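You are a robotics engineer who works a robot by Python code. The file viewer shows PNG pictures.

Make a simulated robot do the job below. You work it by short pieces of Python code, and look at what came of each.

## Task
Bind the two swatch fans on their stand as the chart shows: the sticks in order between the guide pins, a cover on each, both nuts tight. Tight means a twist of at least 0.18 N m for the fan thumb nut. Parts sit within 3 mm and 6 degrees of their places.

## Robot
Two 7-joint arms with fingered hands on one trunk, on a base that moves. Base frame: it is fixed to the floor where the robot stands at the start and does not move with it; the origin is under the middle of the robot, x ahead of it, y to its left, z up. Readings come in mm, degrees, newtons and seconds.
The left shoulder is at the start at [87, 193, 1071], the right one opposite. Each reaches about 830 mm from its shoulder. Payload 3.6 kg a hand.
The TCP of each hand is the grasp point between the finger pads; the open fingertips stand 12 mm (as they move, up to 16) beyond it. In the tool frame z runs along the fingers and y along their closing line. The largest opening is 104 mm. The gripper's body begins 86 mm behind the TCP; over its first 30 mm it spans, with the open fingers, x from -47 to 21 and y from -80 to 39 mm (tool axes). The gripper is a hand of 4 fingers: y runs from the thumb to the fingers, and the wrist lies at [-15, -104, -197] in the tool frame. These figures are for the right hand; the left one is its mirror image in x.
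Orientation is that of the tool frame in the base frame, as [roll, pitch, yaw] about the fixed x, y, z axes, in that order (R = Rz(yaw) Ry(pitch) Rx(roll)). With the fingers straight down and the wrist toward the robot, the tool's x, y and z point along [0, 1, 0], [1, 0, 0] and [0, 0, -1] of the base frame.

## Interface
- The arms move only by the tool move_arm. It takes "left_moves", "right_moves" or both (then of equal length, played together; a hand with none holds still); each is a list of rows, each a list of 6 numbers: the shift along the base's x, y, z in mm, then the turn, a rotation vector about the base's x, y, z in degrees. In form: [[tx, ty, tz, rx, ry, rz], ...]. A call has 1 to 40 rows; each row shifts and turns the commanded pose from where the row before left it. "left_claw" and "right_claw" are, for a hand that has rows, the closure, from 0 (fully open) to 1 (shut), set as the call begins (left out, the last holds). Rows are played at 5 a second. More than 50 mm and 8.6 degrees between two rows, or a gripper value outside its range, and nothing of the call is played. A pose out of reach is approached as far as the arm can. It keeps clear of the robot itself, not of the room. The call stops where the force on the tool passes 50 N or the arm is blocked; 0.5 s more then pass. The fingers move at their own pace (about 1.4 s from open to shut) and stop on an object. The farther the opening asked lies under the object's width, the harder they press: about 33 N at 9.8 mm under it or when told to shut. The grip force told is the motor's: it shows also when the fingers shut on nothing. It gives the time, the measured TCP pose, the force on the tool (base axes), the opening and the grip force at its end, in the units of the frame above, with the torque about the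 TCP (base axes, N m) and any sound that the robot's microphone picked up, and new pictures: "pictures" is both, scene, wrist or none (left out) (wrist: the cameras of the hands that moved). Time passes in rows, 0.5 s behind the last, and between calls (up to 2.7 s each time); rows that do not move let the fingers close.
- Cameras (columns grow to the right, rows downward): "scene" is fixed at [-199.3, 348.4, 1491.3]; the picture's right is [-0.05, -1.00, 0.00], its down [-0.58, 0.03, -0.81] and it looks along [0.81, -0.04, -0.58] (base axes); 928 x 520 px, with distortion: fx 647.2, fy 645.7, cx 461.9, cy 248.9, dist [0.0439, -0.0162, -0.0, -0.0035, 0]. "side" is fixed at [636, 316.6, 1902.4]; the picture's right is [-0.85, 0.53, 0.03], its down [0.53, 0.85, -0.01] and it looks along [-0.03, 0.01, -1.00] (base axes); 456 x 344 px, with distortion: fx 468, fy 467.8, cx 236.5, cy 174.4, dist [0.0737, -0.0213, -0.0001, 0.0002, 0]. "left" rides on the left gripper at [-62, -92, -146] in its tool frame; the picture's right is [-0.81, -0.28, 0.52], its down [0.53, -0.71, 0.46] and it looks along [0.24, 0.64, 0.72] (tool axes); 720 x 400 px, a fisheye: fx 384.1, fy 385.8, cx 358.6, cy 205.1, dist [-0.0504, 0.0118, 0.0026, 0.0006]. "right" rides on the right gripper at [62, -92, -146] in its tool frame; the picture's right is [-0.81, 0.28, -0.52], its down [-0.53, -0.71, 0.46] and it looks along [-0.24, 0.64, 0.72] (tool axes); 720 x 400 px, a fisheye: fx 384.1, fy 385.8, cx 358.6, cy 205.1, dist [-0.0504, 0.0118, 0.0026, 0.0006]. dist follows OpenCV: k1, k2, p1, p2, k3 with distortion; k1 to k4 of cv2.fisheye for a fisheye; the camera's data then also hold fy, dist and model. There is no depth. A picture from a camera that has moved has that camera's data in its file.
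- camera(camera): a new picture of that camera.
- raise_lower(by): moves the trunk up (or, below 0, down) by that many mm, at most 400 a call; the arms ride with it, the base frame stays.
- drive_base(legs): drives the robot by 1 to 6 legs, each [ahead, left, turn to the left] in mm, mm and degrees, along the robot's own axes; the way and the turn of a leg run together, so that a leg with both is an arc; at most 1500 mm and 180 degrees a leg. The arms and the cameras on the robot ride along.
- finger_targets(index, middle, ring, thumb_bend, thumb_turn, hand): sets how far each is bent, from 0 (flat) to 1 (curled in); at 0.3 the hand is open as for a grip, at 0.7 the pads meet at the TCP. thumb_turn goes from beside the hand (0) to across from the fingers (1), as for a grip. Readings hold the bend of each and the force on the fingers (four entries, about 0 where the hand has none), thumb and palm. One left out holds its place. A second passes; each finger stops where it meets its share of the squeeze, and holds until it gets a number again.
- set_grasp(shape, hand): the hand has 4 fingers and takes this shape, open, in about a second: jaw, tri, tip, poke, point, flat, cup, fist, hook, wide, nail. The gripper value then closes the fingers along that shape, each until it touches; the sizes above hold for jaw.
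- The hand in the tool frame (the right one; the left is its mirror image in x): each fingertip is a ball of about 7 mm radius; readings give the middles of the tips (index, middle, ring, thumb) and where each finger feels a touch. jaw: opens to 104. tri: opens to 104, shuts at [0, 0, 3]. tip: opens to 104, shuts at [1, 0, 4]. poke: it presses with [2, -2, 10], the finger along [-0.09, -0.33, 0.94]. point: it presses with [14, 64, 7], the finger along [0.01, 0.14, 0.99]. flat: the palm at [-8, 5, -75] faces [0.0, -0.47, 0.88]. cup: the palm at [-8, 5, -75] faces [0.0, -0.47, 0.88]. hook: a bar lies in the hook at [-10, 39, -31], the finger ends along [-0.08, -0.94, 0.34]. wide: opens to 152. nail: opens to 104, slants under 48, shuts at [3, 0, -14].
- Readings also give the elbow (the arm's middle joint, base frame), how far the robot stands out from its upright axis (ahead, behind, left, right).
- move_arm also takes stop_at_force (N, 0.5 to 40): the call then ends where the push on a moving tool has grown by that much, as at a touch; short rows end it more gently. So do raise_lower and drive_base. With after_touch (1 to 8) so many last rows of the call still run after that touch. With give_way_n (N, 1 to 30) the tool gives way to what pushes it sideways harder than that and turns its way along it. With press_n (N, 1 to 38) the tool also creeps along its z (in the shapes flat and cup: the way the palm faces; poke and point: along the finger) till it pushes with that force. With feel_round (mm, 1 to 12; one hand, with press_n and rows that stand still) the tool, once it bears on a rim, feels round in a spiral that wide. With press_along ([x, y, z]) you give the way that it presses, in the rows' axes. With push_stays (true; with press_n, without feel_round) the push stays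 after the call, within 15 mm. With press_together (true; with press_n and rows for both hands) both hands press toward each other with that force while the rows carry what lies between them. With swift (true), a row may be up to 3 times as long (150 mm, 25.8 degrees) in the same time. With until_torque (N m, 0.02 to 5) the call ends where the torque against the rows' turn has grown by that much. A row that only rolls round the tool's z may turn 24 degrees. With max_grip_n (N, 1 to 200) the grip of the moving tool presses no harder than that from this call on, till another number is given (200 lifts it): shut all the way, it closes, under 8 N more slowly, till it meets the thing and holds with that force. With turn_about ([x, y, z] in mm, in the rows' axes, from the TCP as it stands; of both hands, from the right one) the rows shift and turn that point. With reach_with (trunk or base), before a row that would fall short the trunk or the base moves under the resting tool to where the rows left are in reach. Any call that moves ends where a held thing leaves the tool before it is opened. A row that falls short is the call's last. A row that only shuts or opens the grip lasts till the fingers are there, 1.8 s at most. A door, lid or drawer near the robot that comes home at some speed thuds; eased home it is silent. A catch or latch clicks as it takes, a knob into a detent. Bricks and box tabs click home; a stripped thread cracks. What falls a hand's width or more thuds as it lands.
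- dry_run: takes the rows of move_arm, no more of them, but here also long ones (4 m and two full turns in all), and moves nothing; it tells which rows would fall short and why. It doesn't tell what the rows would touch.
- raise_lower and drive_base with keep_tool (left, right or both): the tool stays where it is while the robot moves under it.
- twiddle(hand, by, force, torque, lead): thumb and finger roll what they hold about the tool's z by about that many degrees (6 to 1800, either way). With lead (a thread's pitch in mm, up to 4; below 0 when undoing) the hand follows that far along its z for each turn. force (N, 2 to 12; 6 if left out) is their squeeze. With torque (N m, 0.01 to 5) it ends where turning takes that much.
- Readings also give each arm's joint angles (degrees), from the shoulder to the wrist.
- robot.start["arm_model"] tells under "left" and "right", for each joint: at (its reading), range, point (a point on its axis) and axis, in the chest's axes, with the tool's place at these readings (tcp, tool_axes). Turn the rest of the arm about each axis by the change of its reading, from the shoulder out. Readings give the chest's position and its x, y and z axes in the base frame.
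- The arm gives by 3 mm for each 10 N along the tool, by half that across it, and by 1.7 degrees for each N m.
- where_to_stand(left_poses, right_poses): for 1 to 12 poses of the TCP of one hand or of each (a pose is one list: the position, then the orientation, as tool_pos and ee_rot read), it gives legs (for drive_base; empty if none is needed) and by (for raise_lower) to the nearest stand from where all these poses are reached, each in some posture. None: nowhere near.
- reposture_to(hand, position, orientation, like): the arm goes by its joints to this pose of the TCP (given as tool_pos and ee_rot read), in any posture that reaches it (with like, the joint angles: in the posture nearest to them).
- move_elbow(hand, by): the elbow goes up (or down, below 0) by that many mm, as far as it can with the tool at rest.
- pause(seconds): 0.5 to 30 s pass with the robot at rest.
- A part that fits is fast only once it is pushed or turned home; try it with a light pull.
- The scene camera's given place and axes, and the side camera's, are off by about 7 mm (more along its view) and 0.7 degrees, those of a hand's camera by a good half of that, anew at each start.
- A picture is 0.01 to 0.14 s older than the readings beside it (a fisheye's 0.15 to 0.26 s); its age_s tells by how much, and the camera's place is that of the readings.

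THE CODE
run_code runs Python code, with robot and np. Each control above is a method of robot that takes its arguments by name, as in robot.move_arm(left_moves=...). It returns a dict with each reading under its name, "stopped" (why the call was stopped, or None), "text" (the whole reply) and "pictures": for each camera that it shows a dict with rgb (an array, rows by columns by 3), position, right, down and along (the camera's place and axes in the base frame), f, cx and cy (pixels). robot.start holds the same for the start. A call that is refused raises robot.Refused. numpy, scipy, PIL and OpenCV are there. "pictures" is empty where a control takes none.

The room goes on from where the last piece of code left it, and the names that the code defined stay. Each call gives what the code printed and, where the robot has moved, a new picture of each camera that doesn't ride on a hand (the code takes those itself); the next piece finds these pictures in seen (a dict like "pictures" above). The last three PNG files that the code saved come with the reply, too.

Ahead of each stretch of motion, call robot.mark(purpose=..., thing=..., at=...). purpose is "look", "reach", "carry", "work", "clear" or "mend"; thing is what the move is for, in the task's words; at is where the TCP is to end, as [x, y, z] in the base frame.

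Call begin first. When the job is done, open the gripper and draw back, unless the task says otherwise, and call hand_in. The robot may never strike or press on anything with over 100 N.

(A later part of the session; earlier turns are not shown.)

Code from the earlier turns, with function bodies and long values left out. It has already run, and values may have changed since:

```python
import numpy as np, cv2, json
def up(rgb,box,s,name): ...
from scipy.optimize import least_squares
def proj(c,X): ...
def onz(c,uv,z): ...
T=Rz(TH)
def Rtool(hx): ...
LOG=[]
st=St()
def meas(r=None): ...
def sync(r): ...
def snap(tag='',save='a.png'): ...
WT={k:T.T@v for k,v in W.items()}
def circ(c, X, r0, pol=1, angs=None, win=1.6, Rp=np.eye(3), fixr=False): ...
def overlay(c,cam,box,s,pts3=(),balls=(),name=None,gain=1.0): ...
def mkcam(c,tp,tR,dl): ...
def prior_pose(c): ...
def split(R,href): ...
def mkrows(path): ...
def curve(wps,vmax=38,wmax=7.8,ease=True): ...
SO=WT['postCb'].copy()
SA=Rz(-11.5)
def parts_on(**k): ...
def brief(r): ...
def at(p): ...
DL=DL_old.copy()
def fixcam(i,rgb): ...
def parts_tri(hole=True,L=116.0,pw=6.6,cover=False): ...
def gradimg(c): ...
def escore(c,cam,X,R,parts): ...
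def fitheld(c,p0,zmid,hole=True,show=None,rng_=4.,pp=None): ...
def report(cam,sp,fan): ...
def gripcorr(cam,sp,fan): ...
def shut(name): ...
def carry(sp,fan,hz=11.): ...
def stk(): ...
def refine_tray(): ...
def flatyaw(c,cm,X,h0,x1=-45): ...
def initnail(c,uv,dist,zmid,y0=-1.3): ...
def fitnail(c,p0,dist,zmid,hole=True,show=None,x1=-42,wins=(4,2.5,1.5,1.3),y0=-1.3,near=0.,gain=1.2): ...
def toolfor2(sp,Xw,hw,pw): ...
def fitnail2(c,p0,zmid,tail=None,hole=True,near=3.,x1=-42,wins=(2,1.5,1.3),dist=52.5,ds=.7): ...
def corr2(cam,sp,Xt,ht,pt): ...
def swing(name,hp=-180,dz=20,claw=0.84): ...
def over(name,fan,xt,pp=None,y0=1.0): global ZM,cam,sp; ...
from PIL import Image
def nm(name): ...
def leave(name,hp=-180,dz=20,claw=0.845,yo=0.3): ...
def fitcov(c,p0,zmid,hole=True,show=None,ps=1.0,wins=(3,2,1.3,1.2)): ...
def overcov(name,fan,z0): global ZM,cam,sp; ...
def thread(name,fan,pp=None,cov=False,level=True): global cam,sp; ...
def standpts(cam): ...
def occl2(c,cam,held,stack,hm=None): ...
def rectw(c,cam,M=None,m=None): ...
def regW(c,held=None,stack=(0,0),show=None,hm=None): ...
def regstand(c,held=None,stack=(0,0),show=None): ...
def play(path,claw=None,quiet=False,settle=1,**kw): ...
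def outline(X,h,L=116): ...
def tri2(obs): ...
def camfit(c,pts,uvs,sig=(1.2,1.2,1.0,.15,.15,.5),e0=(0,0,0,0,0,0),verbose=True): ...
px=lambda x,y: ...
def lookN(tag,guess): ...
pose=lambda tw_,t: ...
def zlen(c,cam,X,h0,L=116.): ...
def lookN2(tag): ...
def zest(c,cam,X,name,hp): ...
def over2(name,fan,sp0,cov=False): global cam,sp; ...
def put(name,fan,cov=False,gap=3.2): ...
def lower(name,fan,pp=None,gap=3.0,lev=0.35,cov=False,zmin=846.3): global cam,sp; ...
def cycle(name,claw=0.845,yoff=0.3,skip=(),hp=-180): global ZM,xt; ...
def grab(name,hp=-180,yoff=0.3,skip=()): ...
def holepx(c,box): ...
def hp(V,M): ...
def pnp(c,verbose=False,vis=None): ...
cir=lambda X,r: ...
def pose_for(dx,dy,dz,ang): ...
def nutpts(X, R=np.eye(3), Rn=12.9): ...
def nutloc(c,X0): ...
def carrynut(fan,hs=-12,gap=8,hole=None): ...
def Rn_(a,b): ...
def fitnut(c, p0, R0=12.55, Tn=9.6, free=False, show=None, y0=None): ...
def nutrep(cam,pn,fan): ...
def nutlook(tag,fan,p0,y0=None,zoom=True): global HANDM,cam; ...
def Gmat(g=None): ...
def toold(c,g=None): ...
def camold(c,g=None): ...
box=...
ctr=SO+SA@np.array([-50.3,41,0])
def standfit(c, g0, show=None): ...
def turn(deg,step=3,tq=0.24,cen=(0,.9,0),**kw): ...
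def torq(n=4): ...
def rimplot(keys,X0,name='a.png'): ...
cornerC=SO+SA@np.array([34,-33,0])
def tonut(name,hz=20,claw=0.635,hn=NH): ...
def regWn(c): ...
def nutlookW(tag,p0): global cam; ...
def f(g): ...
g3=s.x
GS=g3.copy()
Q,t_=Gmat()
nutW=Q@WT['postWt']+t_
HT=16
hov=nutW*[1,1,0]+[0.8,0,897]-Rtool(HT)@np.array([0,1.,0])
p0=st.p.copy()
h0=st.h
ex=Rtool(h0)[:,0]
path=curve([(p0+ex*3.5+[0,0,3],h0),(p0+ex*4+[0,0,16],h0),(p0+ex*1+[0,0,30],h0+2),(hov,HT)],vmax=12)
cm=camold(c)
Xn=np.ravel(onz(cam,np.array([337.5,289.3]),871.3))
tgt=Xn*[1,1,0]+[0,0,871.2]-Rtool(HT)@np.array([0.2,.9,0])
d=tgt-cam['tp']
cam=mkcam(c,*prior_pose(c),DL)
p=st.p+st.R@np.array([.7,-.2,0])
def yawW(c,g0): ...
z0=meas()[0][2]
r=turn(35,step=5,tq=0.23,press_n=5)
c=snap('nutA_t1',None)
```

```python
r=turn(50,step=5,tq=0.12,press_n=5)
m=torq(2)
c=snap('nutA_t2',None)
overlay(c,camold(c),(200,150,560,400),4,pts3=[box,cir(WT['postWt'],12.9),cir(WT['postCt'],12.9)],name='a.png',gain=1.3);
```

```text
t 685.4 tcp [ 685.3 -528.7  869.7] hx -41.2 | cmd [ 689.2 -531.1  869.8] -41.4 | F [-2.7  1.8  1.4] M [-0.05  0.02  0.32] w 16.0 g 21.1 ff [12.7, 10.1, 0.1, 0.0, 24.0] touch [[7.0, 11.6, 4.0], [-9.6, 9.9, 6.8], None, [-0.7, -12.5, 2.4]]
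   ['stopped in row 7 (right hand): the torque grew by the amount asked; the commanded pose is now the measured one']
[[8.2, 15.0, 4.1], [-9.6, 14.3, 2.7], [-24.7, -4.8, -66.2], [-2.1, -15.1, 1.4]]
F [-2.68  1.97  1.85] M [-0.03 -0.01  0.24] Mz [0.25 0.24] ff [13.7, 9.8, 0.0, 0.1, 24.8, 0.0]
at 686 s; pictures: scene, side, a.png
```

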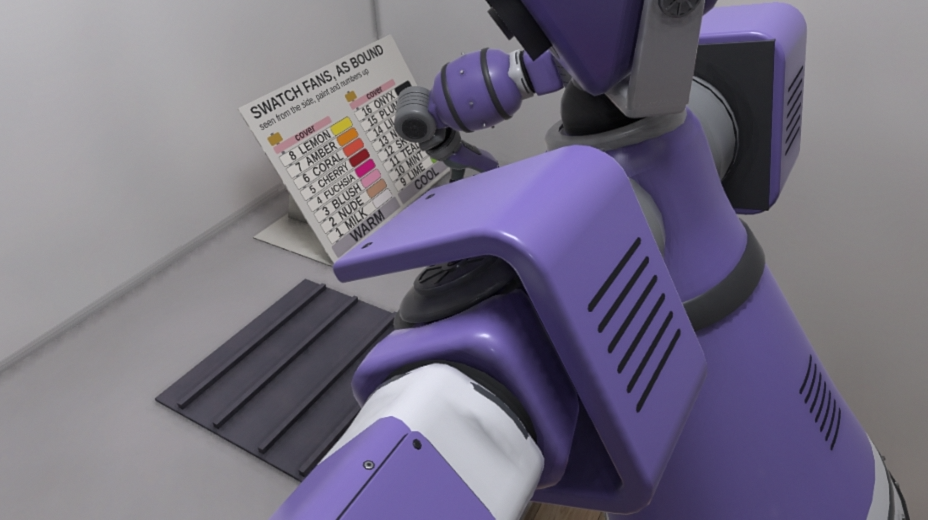

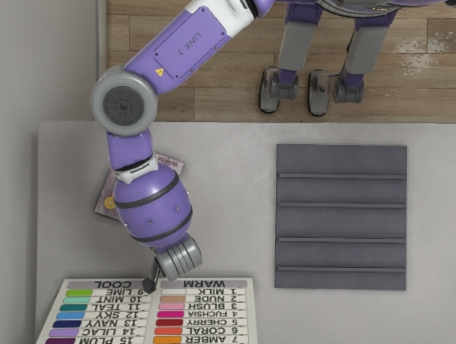

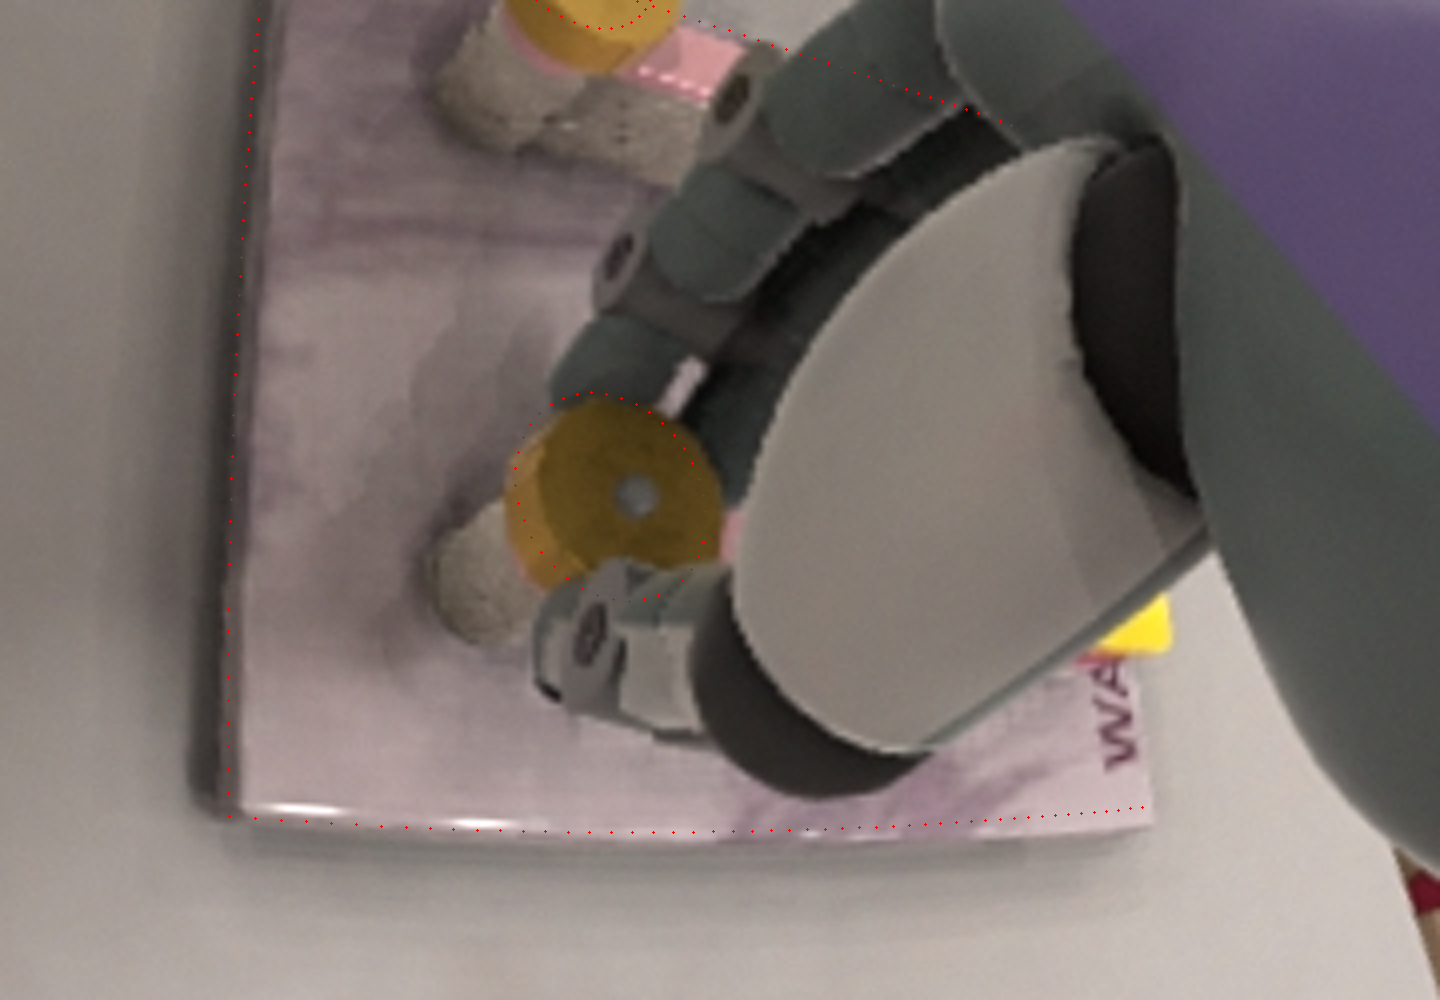

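```python
print(st.r['right_touch'], st.r['right_fingertips'], st.r['right_finger forces'])
for i in range(3):
    q=robot.pause(seconds=0.5); st.r=q; print(q['right_touch'],(T.T@np.array(q['right_wrist_torque'])).round(2),(T.T@np.array(q['right_ft_force'])).round(1),q['right_finger forces'])
cs={q['tag']:q for q in LOG}
ims=[overlay(cs[k],cam,(315,225,405,315),7,gain=1.9) for k in ('nutA_t1','nutA_t2','nutB_t5')]
Image.fromarray(np.hstack(ims)).save('a.png')
```

```text
[[7.1, 10.9, 4.1], [-9.8, 10.2, 6.6], None, [-0.4, -12.0, 2.5]] [[8.2, 15.0, 4.1], [-9.6, 14.3, 2.7], [-24.7, -4.8, -66.2], [-1.7, -16.8, 1.8]] [13.7, 9.8, 0.0, 0.1, 24.8, 0.0]
[[7.2, 11.1, 3.5], [-10.5, 10.2, 6.2], None, [0.2, -11.4, 1.6]] [-0.02  0.01  0.31] [-3.2  2.1  1.7] [13.7, 9.8, 0.0, 0.0, 24.8, 0.1]
[[6.5, 11.1, 3.2], [-10.3, 10.1, 7.1], None, [0.0, -11.6, 2.3]] [-0.02  0.03  0.33] [-1.4  2.   1.6] [13.8, 9.8, 0.0, 0.0, 24.9, 0.0]
[[6.7, 10.8, 4.4], [-10.3, 10.6, 6.3], None, [0.1, -11.8, 1.6]] [-0.03  0.01  0.32] [-2.2  1.2  2.7] [13.8, 9.7, 0.1, 0.0, 25.0, 0.1]
at 688 s; pictures: scene, side, a.png
```

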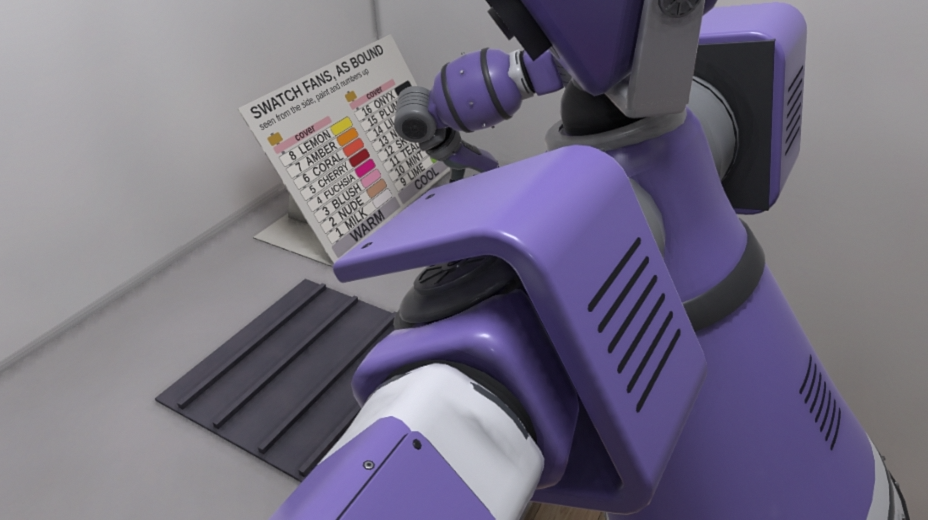

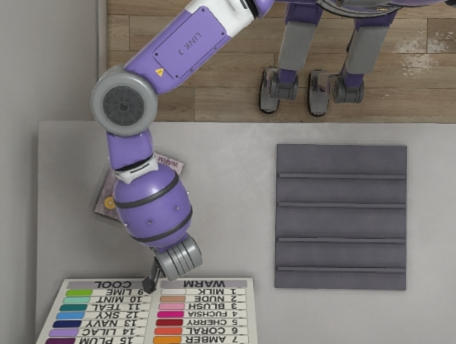

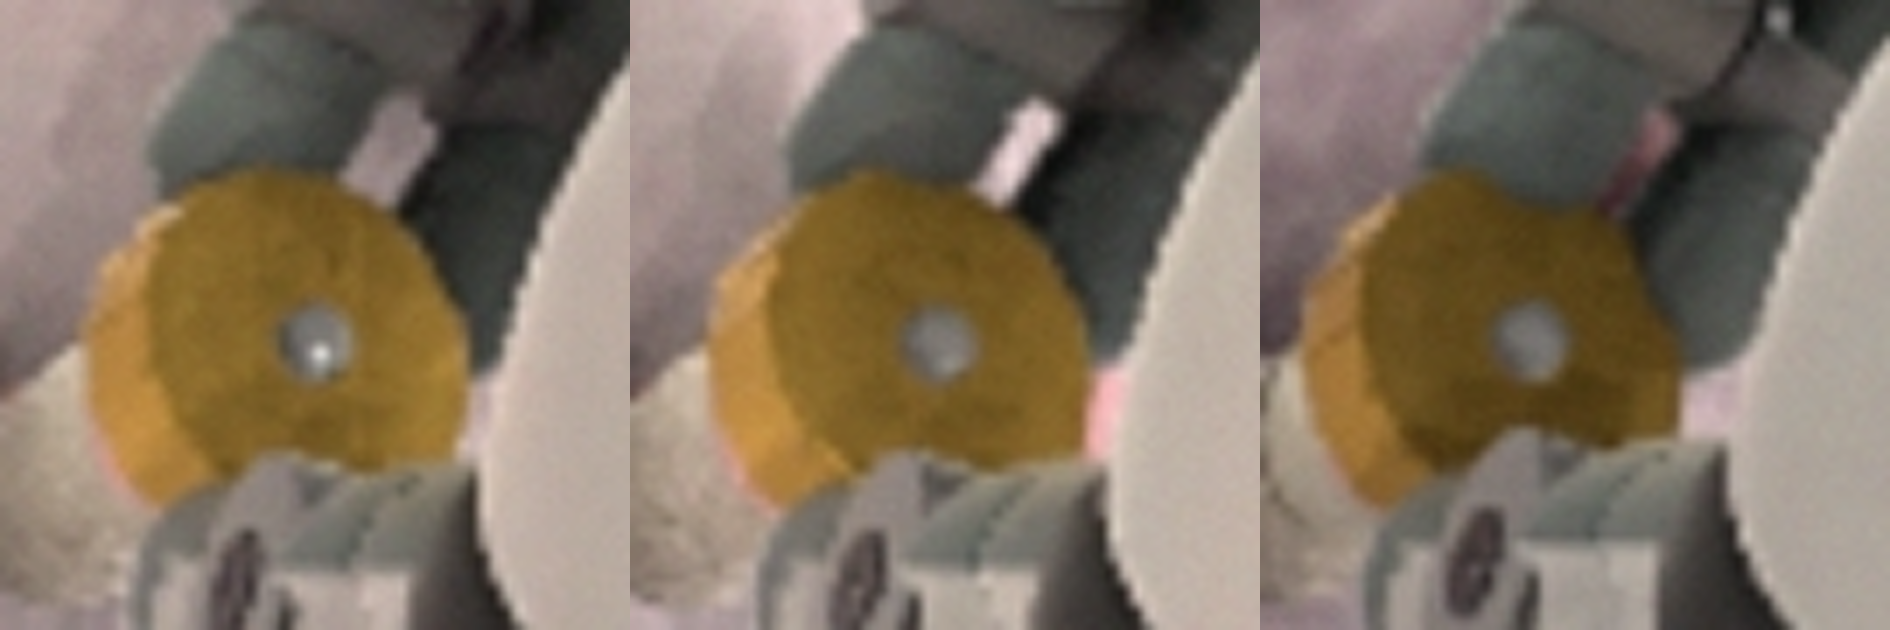

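```python
robot.mark(purpose='work',thing='fan thumb nut of the warm fan',at=at(st.p+[0,0,2.5]))
sync(st.r); print(st.p,st.h)
h0=st.h; st.R=Rtool(h0) if False else st.R
p=st.p.copy(); h,t0=split(st.R,st.h)
r=play([(p,h,t0),(p+[0,0,.5],h+1,t0*.5),(p+[0,0,2.8],h+2,t0*0)],claw=0.70,settle=0); print(r['right_fingertips'])
c=snap('nutA_re',None); cam=mkcam(c,*prior_pose(c),DL); ct=mkcam(c,np.zeros(3),np.eye(3),DL)
X,r_,e=circ(ct,np.array([0,.9,1.]),2.6,-1,win=1.5); print(X,r_,e)
overlay(c,ct,(270,190,450,370),6,pts3=nutpts(np.array([0,.9,1.5]))[::2],name='a.png',gain=1.4);
```

```text
[ 685.25 -528.85  869.6 ] -41.10131481385416
t 689.7 tcp [ 687.  -529.2  872.4] hx -40.0 | cmd [ 685.2 -528.8  872.4] -39.1 | F [-0.1  0.8  0.2] M [-0.04  0.01 -0.02] w 33.6 g 0.1 ff [0.0, 0.1, 0.0, 0.0, 0.0] touch None
[[7.8, 23.2, 4.1], [-9.8, 22.9, 3.1], [-25.0, -8.5, -56.3], [-0.1, -23.2, 3.6]]
[-0.32  1.75  1.  ] 2.183591114064023 0.23947433547805827
at 690 s; pictures: scene, side, a.png
```

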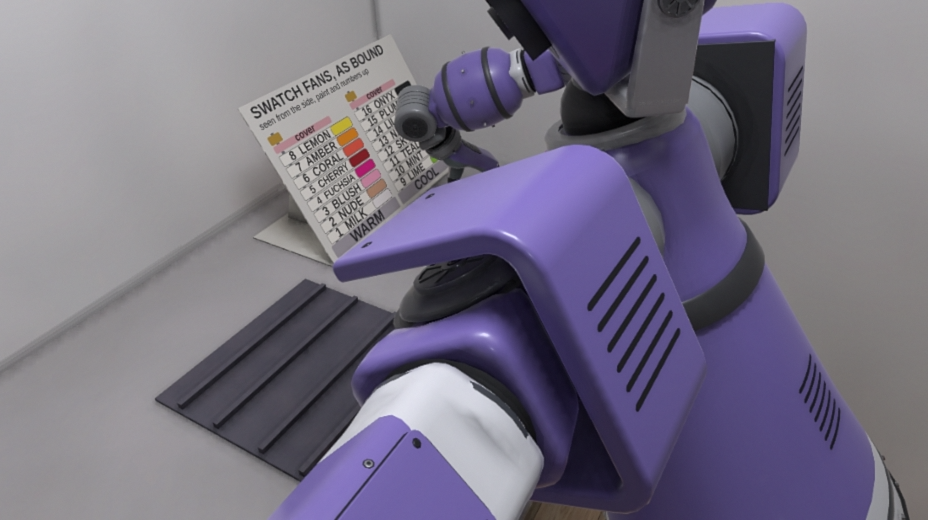

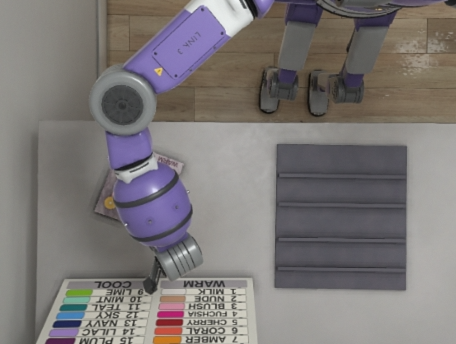

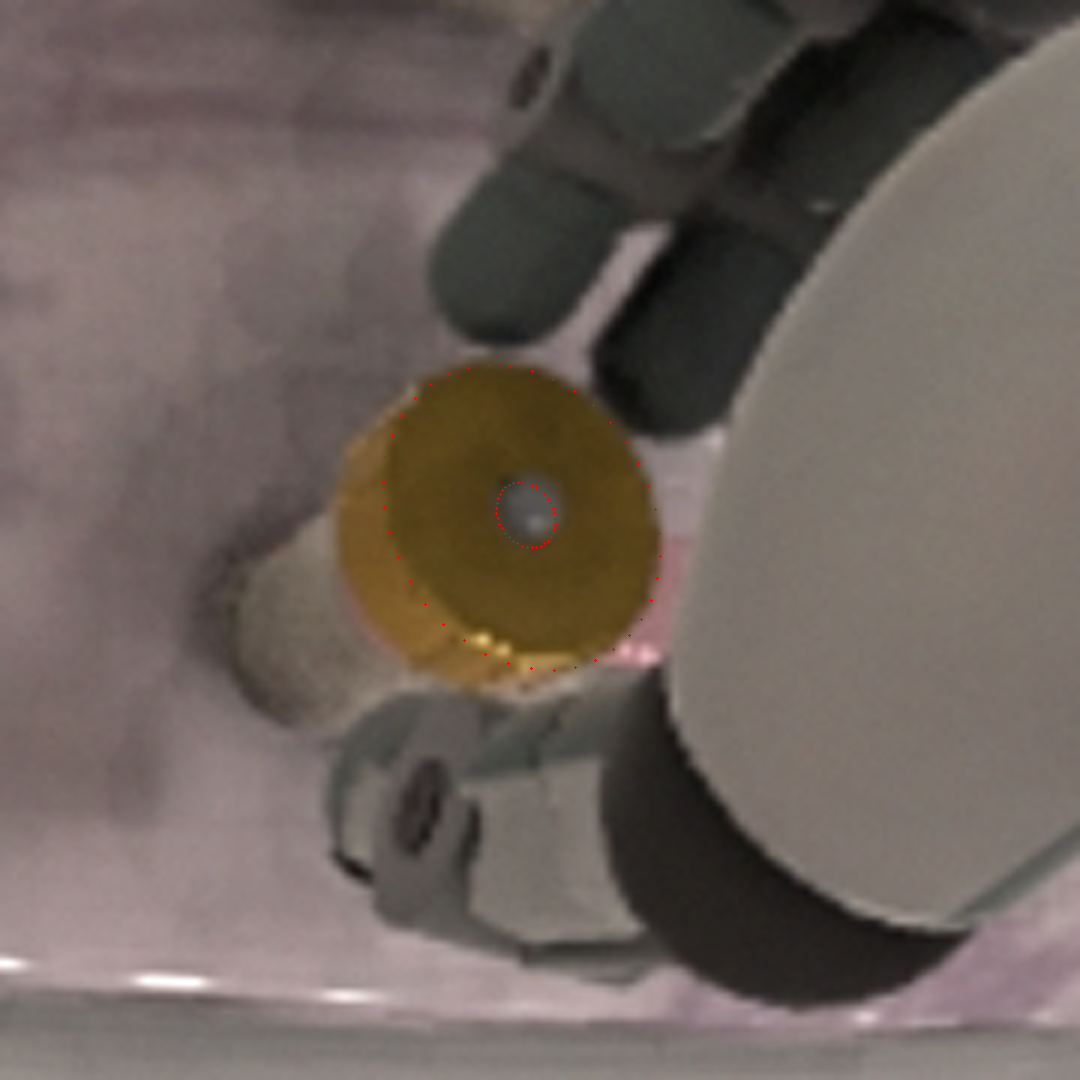

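```python
r=play([(st.p,st.h)]*3,claw=1.0,max_grip_n=22); print(r['right_fingertips'])
assert r['right_width']>12
r=turn(40,step=5,tq=0.25,press_n=3)
def torq2(n=3):
    A=[]
    for i in range(n):
        q=robot.pause(seconds=0.5); st.r=q; M=T.T@np.array(q['right_wrist_torque']); A.append(M[2]); print(q['right_touch'],M.round(2),(T.T@np.array(q['right_ft_force'])).round(1),q['right_finger forces'])
    print('mean Mz',np.mean(A).round(3))
torq2(2)
c=snap('nutA_t3',None)
overlay(c,camold(c),(200,150,560,400),4,pts3=[box,cir(WT['postWt'],12.9),cir(WT['postCt'],12.9)],name='a.png',gain=1.3);
```

```text
t 691.4 tcp [ 686.9 -529.4  872.2] hx -40.0 | cmd [ 685.2 -528.8  872.4] -39.1 | F [-0.7 -0.7 -0.1] M [-0.01 -0.02  0.  ] w 17.3 g 15.5 ff [8.7, 5.2, 0.0, 0.0, 13.4] touch [[7.5, 10.4, 3.8], [-7.2, 10.0, 3.3], None, [1.3, -12.3, 1.9]]
[[8.8, 14.5, 4.3], [-8.8, 13.8, 2.8], [-25.1, -7.0, -61.0], [-0.5, -16.8, 2.7]]
t 694.0 tcp [ 687.6 -532.3  871.3] hx -70.9 | cmd [ 685.5 -529.2  872.4] -70.0 | F [ 0.7 -1.9  0.8] M [0.01 0.06 0.17] w 14.8 g 22.3 ff [11.0, 13.8, 0.0, 0.1, 19.3] touch [[5.7, 8.2, 3.3], [-8.4, 11.5, 5.1], None, [0.2, -11.9, 2.2]]
   ['stopped in row 7 (right hand): the torque grew by the amount asked; the commanded pose is now the measured one']
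[[8.9, 11.3, 3.4], [-10.3, 15.1, 4.2], [-24.8, -4.0, -66.0], [0.4, -17.1, 2.6]]
[[5.7, 7.2, 3.1], [-7.5, 12.1, 5.0], None, [0.1, -11.6, 2.6]] [0.04 0.05 0.2 ] [ 1.6 -1.4  0.5] [11.1, 13.8, 0.0, 0.0, 19.3, 0.0]
[[5.6, 7.9, 3.3], [-8.2, 12.5, 4.7], None, [-0.6, -12.4, 1.9]] [0.03 0.02 0.18] [ 1.4 -0.7 -0.6] [11.0, 13.8, 0.0, 0.0, 19.3, 0.0]
mean Mz 0.19
at 695 s; pictures: scene, side, a.png
```

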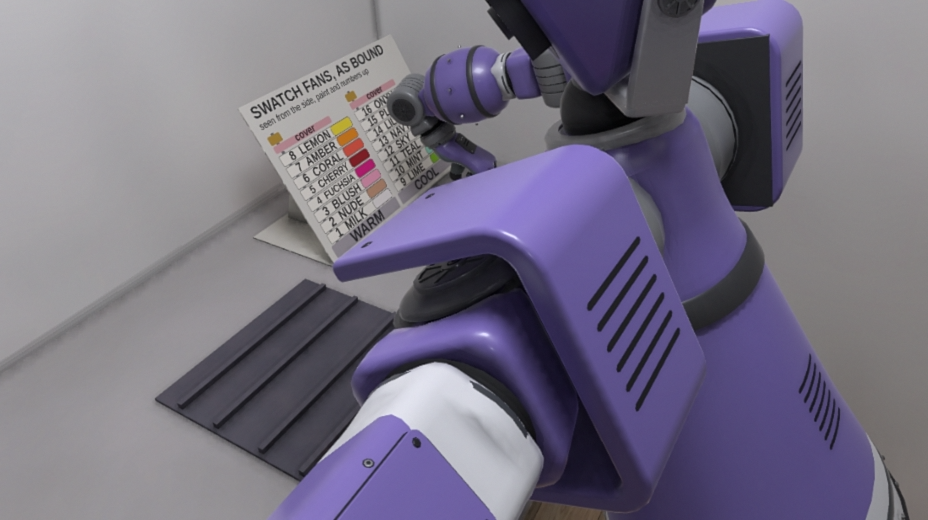

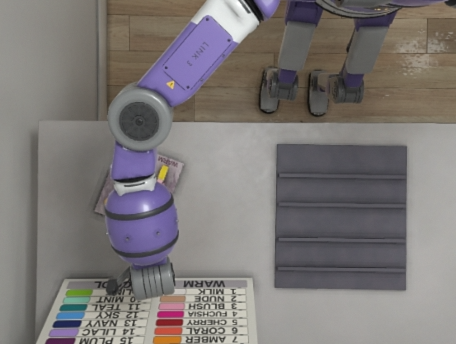

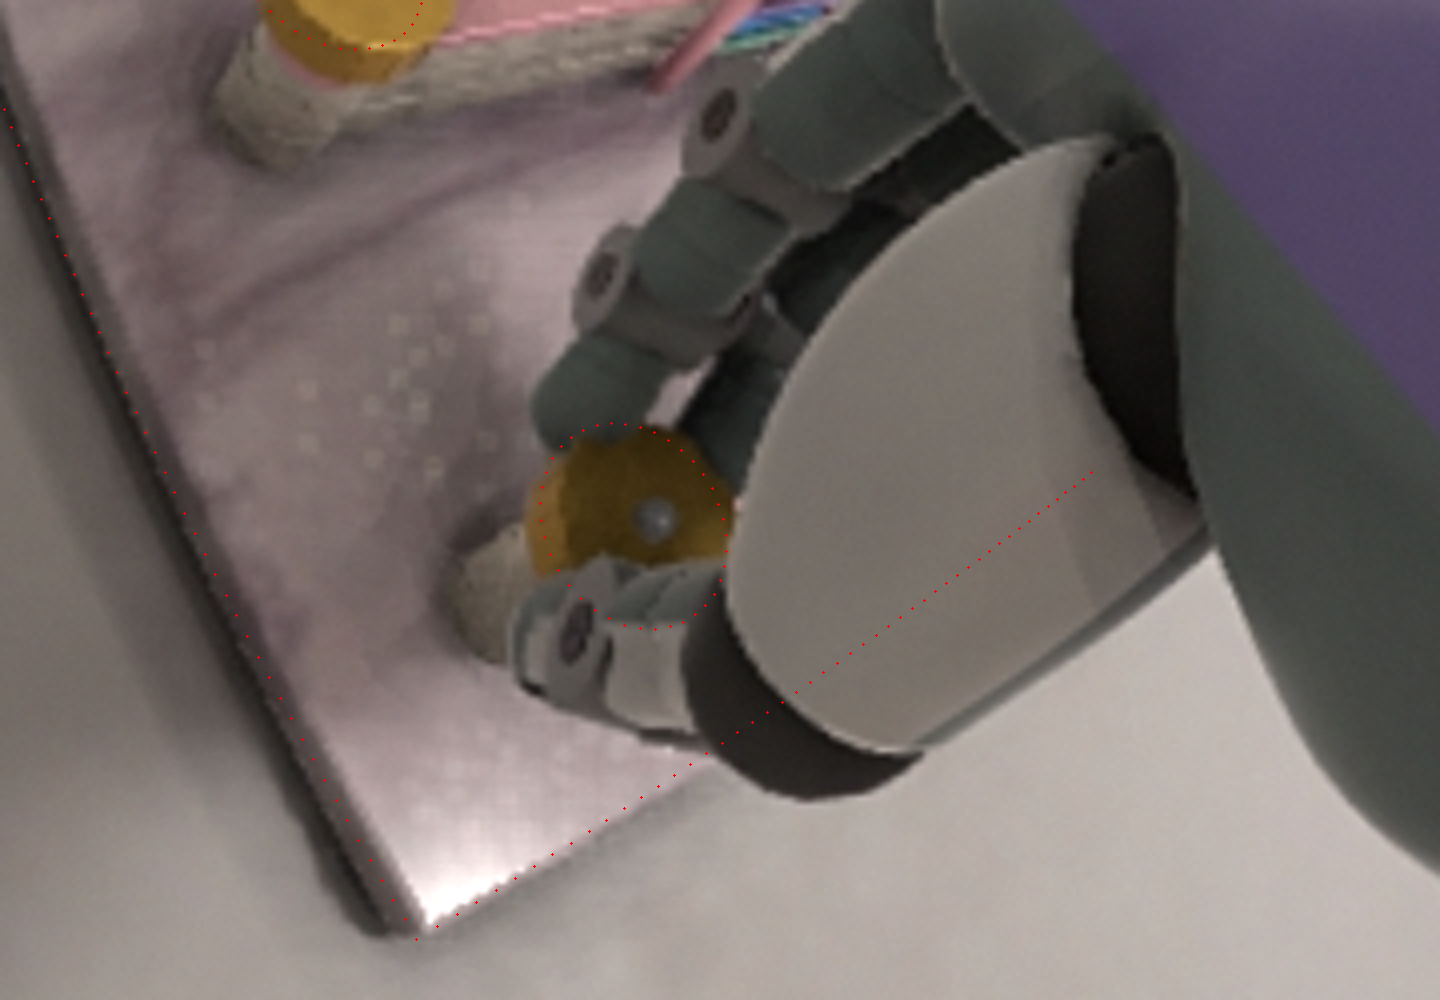

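```python
ct=mkcam(c,np.zeros(3),np.eye(3),DL); cen=np.ravel(onz(ct,np.array([363.5,279.3]),0.)); print(cen); cen[2]=0
sync(st.r); st.R=Rtool(st.h)
r=turn(32,step=4,tq=0.15,press_n=3.5,cen=cen)
torq2(3)
c=snap('nutA_t4',None)
overlay(c,camold(c),(200,150,560,400),4,pts3=[box,cir(WT['postWt'],12.9),cir(WT['postCt'],12.9)],name='a.png',gain=1.3);
```

```text
[-3.1  -0.19  0.  ]
t 697.9 tcp [ 683.8 -533.3  868.9] hx -103.0 | cmd [ 685.9 -532.4  871.3] -102.9 | F [-8.7 -0.5  2.9] M [0.06 0.02 0.06] w 6.5 g 22.4 ff [0.1, 11.3, 0.1, 0.0, 0.0] touch [None, [-8.0, 2.9, 3.3], None, None]
[[8.8, 8.1, 3.8], [-8.1, 6.7, 1.7], [-24.8, -4.0, -66.0], [10.0, 0.9, -2.0]]
[None, [-9.4, 0.3, 2.7], None, None] [ 0.03 -0.01  0.1 ] [-6.8 -0.7  1.3] [0.0, 7.9, 0.0, 0.1, 0.0, 0.0]
[None, [-8.9, -2.4, 0.8], None, None] [ 0.01 -0.02  0.06] [-6.8  0.1  1. ] [0.1, 5.6, 0.0, 0.1, 0.0, 0.1]
[None, [-10.7, -1.8, 1.8], None, None] [ 0.01 -0.    0.06] [-7.4 -0.5  1.8] [0.1, 9.6, 0.0, 0.0, 0.0, 0.0]
mean Mz 0.073
at 700 s; pictures: scene, side, a.png
```

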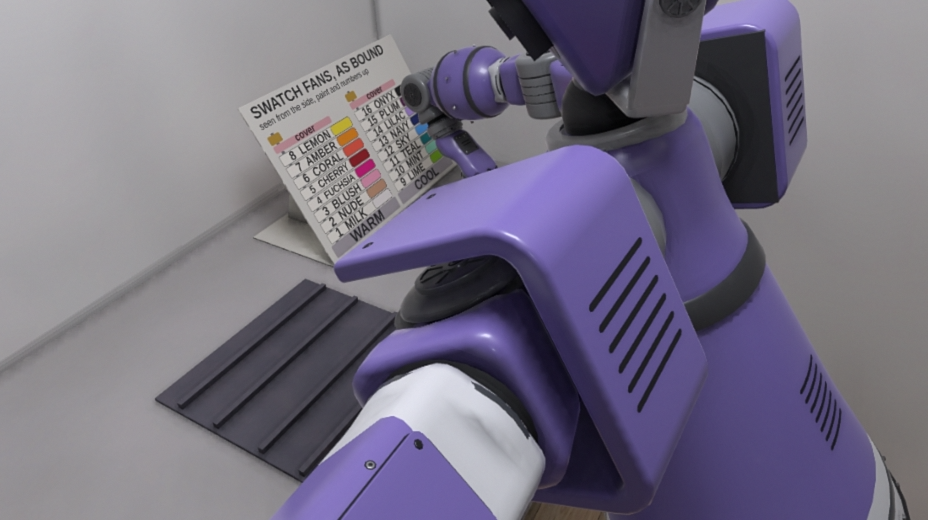

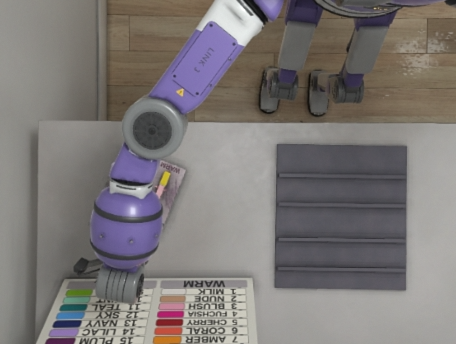

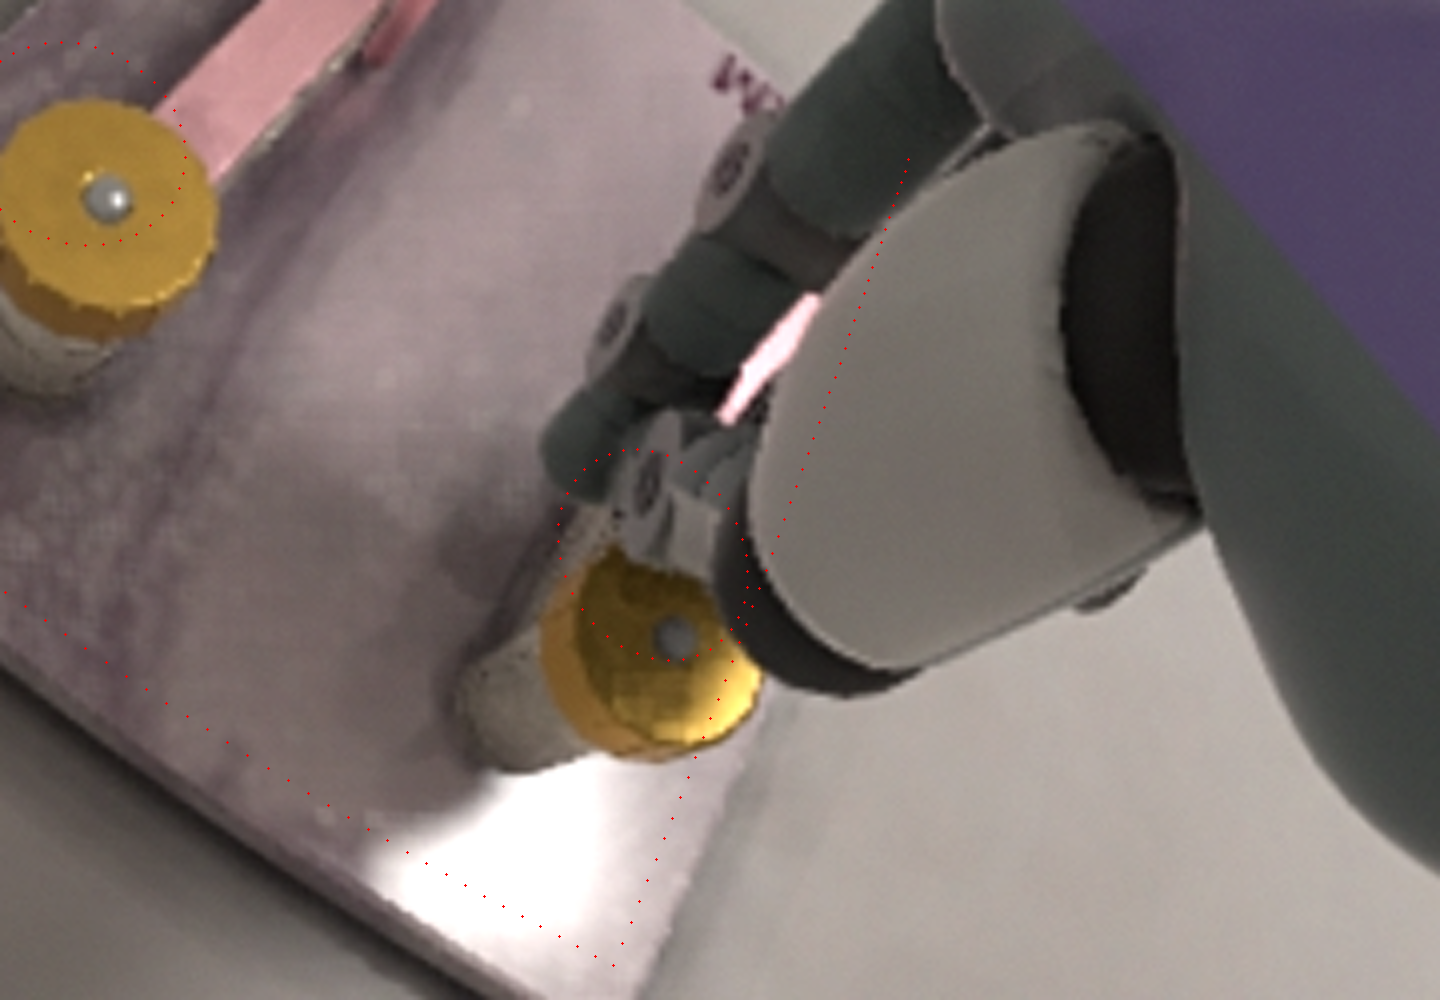

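```python
print(st.r['right_fingertips'],st.r['right_bend'])
sync(st.r); p0=st.p.copy(); h0,t0=split(st.R,st.h); ey=Rtool(h0)[:,1]
robot.mark(purpose='mend',thing='fan thumb nut of the warm fan',at=at(p0+[0,0,28]))
r=play([(p0+ey*2.5+[0,0,.7],h0,t0),(p0+ey*5+[0,0,2.5],h0,t0),(p0+ey*6+[0,0,9],h0,t0*.5),(p0+ey*4+[0,0,20],h0+3,t0*0),(p0+ey*0+[0,0,28],h0+9,t0*0)],max_grip_n=3,claw=1.0,settle=0); print(r['right_fingertips'])
c=snap('nutA_up','a.png')
q=robot.camera(camera='side')['pictures']['side']; up(q['rgb'],(70,130,210,260),8,'b.png')
```

```text
[[9.4, -2.1, 2.2], [-13.4, 0.7, 0.4], [-24.8, -4.0, -66.0], [0.2, 8.1, -3.9]] [0.72, 0.72, 1.0, 0.77, 1.0]
t 700.2 tcp [ 681.8 -530.5  868.2] hx -102.8 | cmd [ 681.8 -530.5  868.2] -102.8 | F [-3.9  1.2  2.7] M [ 0.03 -0.03  0.06] w 0.0 g 12.7 ff [0.0, 0.0, 0.0, 0.0, 0.0] touch None
   ['stopped in row 1 (right hand): the held thing left the tool; the commanded pose is now the measured one']
[[7.8, 1.1, 3.2], [-9.7, 2.3, 2.5], [-24.8, -4.0, -66.0], [-0.4, 9.6, -4.5]]
at 700 s; pictures: scene, side, a.png, b.png
```

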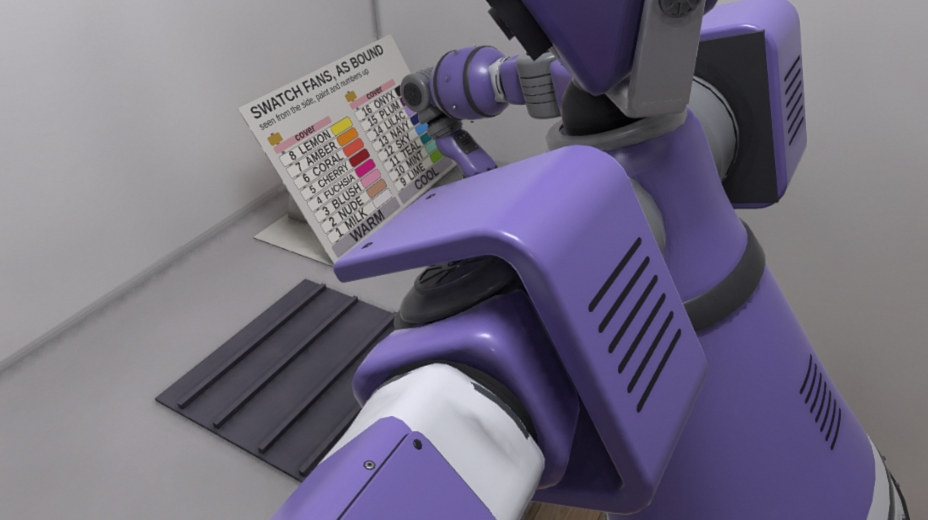

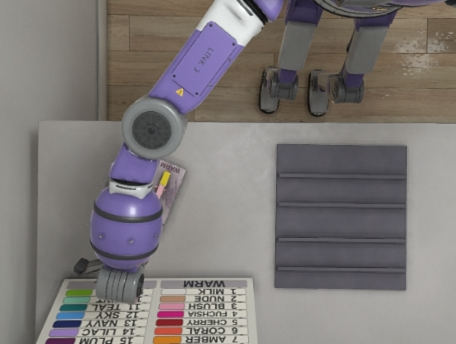

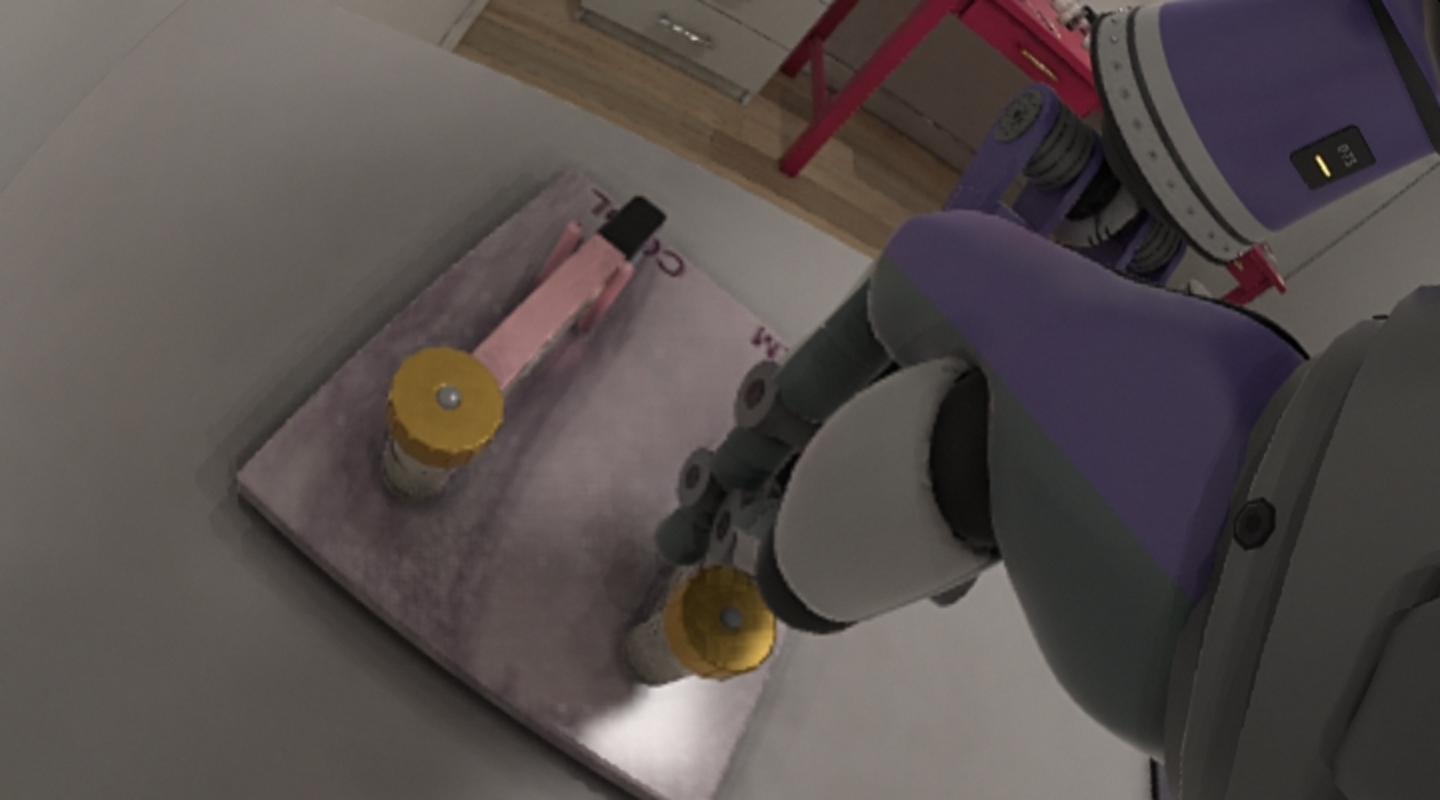

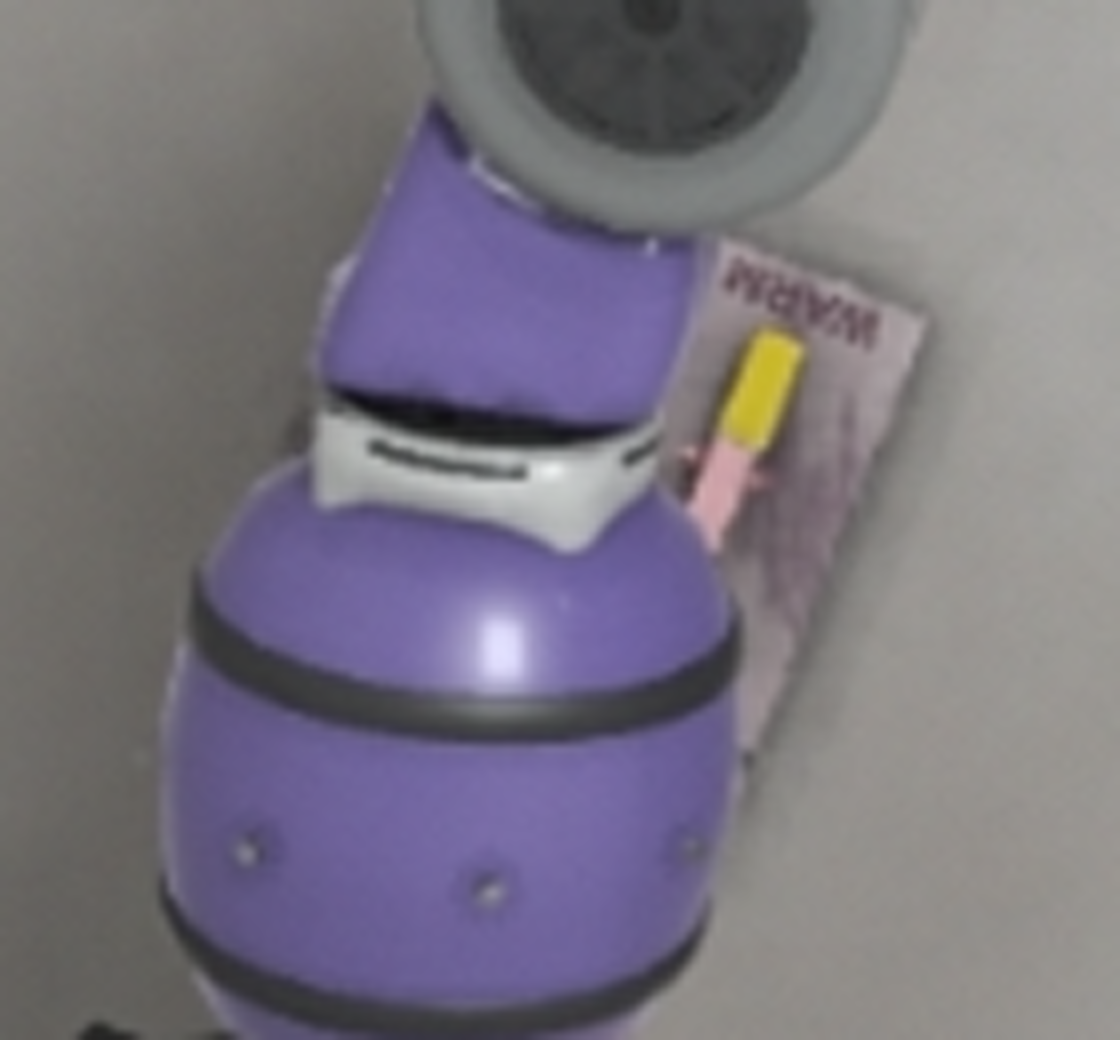

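```python
P3=np.array([cornerC,WT['postCt']+[0,0,.4],WT['postWt']+[0,0,.4],SO+SA@np.array([-134.7,-33,0])]); U=np.array([[119,236.5],[224.3,198.3],[365.7,309],[287,84.5]])
s=least_squares(lambda g:(proj(camold(c,g),P3)-U).ravel(),GS); print(s.x,s.fun.round(1)); GS=s.x.copy()
Q,t_=Gmat(); nutW=Q@WT['postWt']+t_; cm=camold(c); print('centre moved',Q@ctr+t_-ctr,'nutW',nutW,'in tool',cm['tR'].T@(WT['postWt']-cm['tp']))
hst=-11.6+GS[2]; HT=round(hst+36); print(hst,HT)
sync(st.r); p0=st.p.copy(); h0,t0=split(st.R,st.h); ey=Rtool(h0)[:,1]
hov=nutW*[1,1,0]+[1.5,0,897]-Rtool(HT)@np.array([0,1.,0])
path=[(p0+ey*2+[0,0,2],h0,t0),(p0+ey*3+[0,0,9],h0,t0*.5)]
sv=(st.p.copy(),st.R.copy()); st.p=path[-1][0]; st.R=Rtool(h0)
path+=curve([(p0+ey*2+[0,0,24],h0+5),((p0+hov)/2*[1,1,0]+[0,0,898],(h0+HT)/2),(hov,HT)],vmax=16,wmax=8)
st.p,st.R=sv
rows,_,_=mkrows(path); print(len(rows),robot.dry_run(right_moves=rows)['text'][:60])
r=play(path,settle=0)
print(r['right_fingertips'])
```

```text
[-15.12  -6.45  -9.55] [ 0.3  1.4 -1.2 -1.5  0.5 -0.   0.9  0.2]
centre moved [-6.22 -0.32  0.  ] nutW [ 698.7  -526.42  870.88] in tool [ -7.68 -15.25  -2.56]
-21.15303889223795 15
19 every row is in reach
right fingertips at the last pose, as 
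t 704.5 tcp [ 701.1 -528.5  896.2] hx 15.1 | cmd [ 699.9 -525.5  897. ] 15.0 | F [ 0.3 -0.1 -0.1] M [ 0.02 -0.01  0.  ] w 0.0 g 3.5 ff [0.0, 0.1, 0.0, 0.1, 0.1] touch None
[[9.5, 1.7, 3.2], [-8.8, 0.9, 2.2], [-25.3, -7.3, -60.7], [0.7, 8.3, -3.1]]
at 704 s; pictures: scene, side
```

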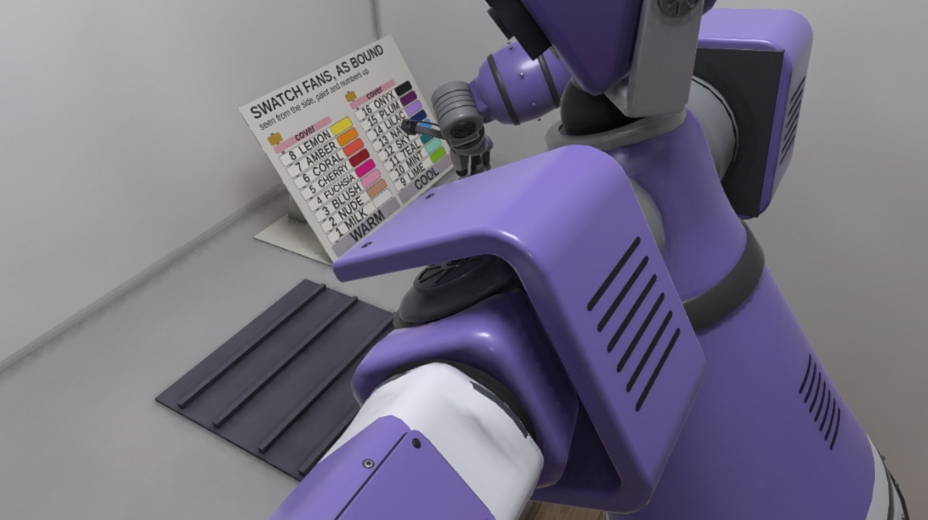

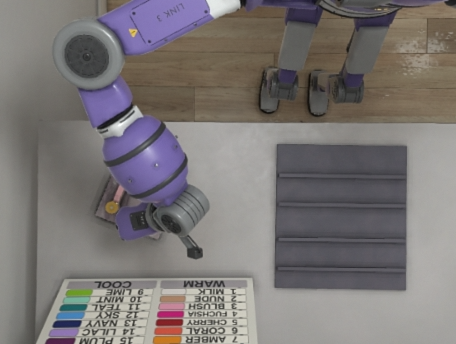

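```python
robot.mark(purpose='reach',thing='fan thumb nut of the warm fan',at=at(st.p-[0,0,26]))
r=play([(st.p,HT)]*3,claw=0.60,max_grip_n=22); print(r['right_fingertips'])
c=snap('nutA_hov2',None); cm=camold(c)
overlay(c,cm,(280,220,420,360),8,pts3=[cir(WT['postWt'],12.9),cir(WT['postWt'],2.5)],name='a.png',gain=1.3);
```

```text
t 706.2 tcp [ 701.1 -528.6  896.2] hx 15.0 | cmd [ 699.9 -525.5  897. ] 15.0 | F [ 0.3 -0.9  1.4] M [ 0.02  0.02 -0.01] w 41.2 g 0.0 ff [0.0, 0.0, 0.1, 0.1, 0.0] touch None
[[8.5, 27.6, 4.2], [-9.5, 28.4, 4.4], [-25.2, -7.0, -56.7], [0.5, -29.0, 2.5]]
at 706 s; pictures: scene, side, a.png
```

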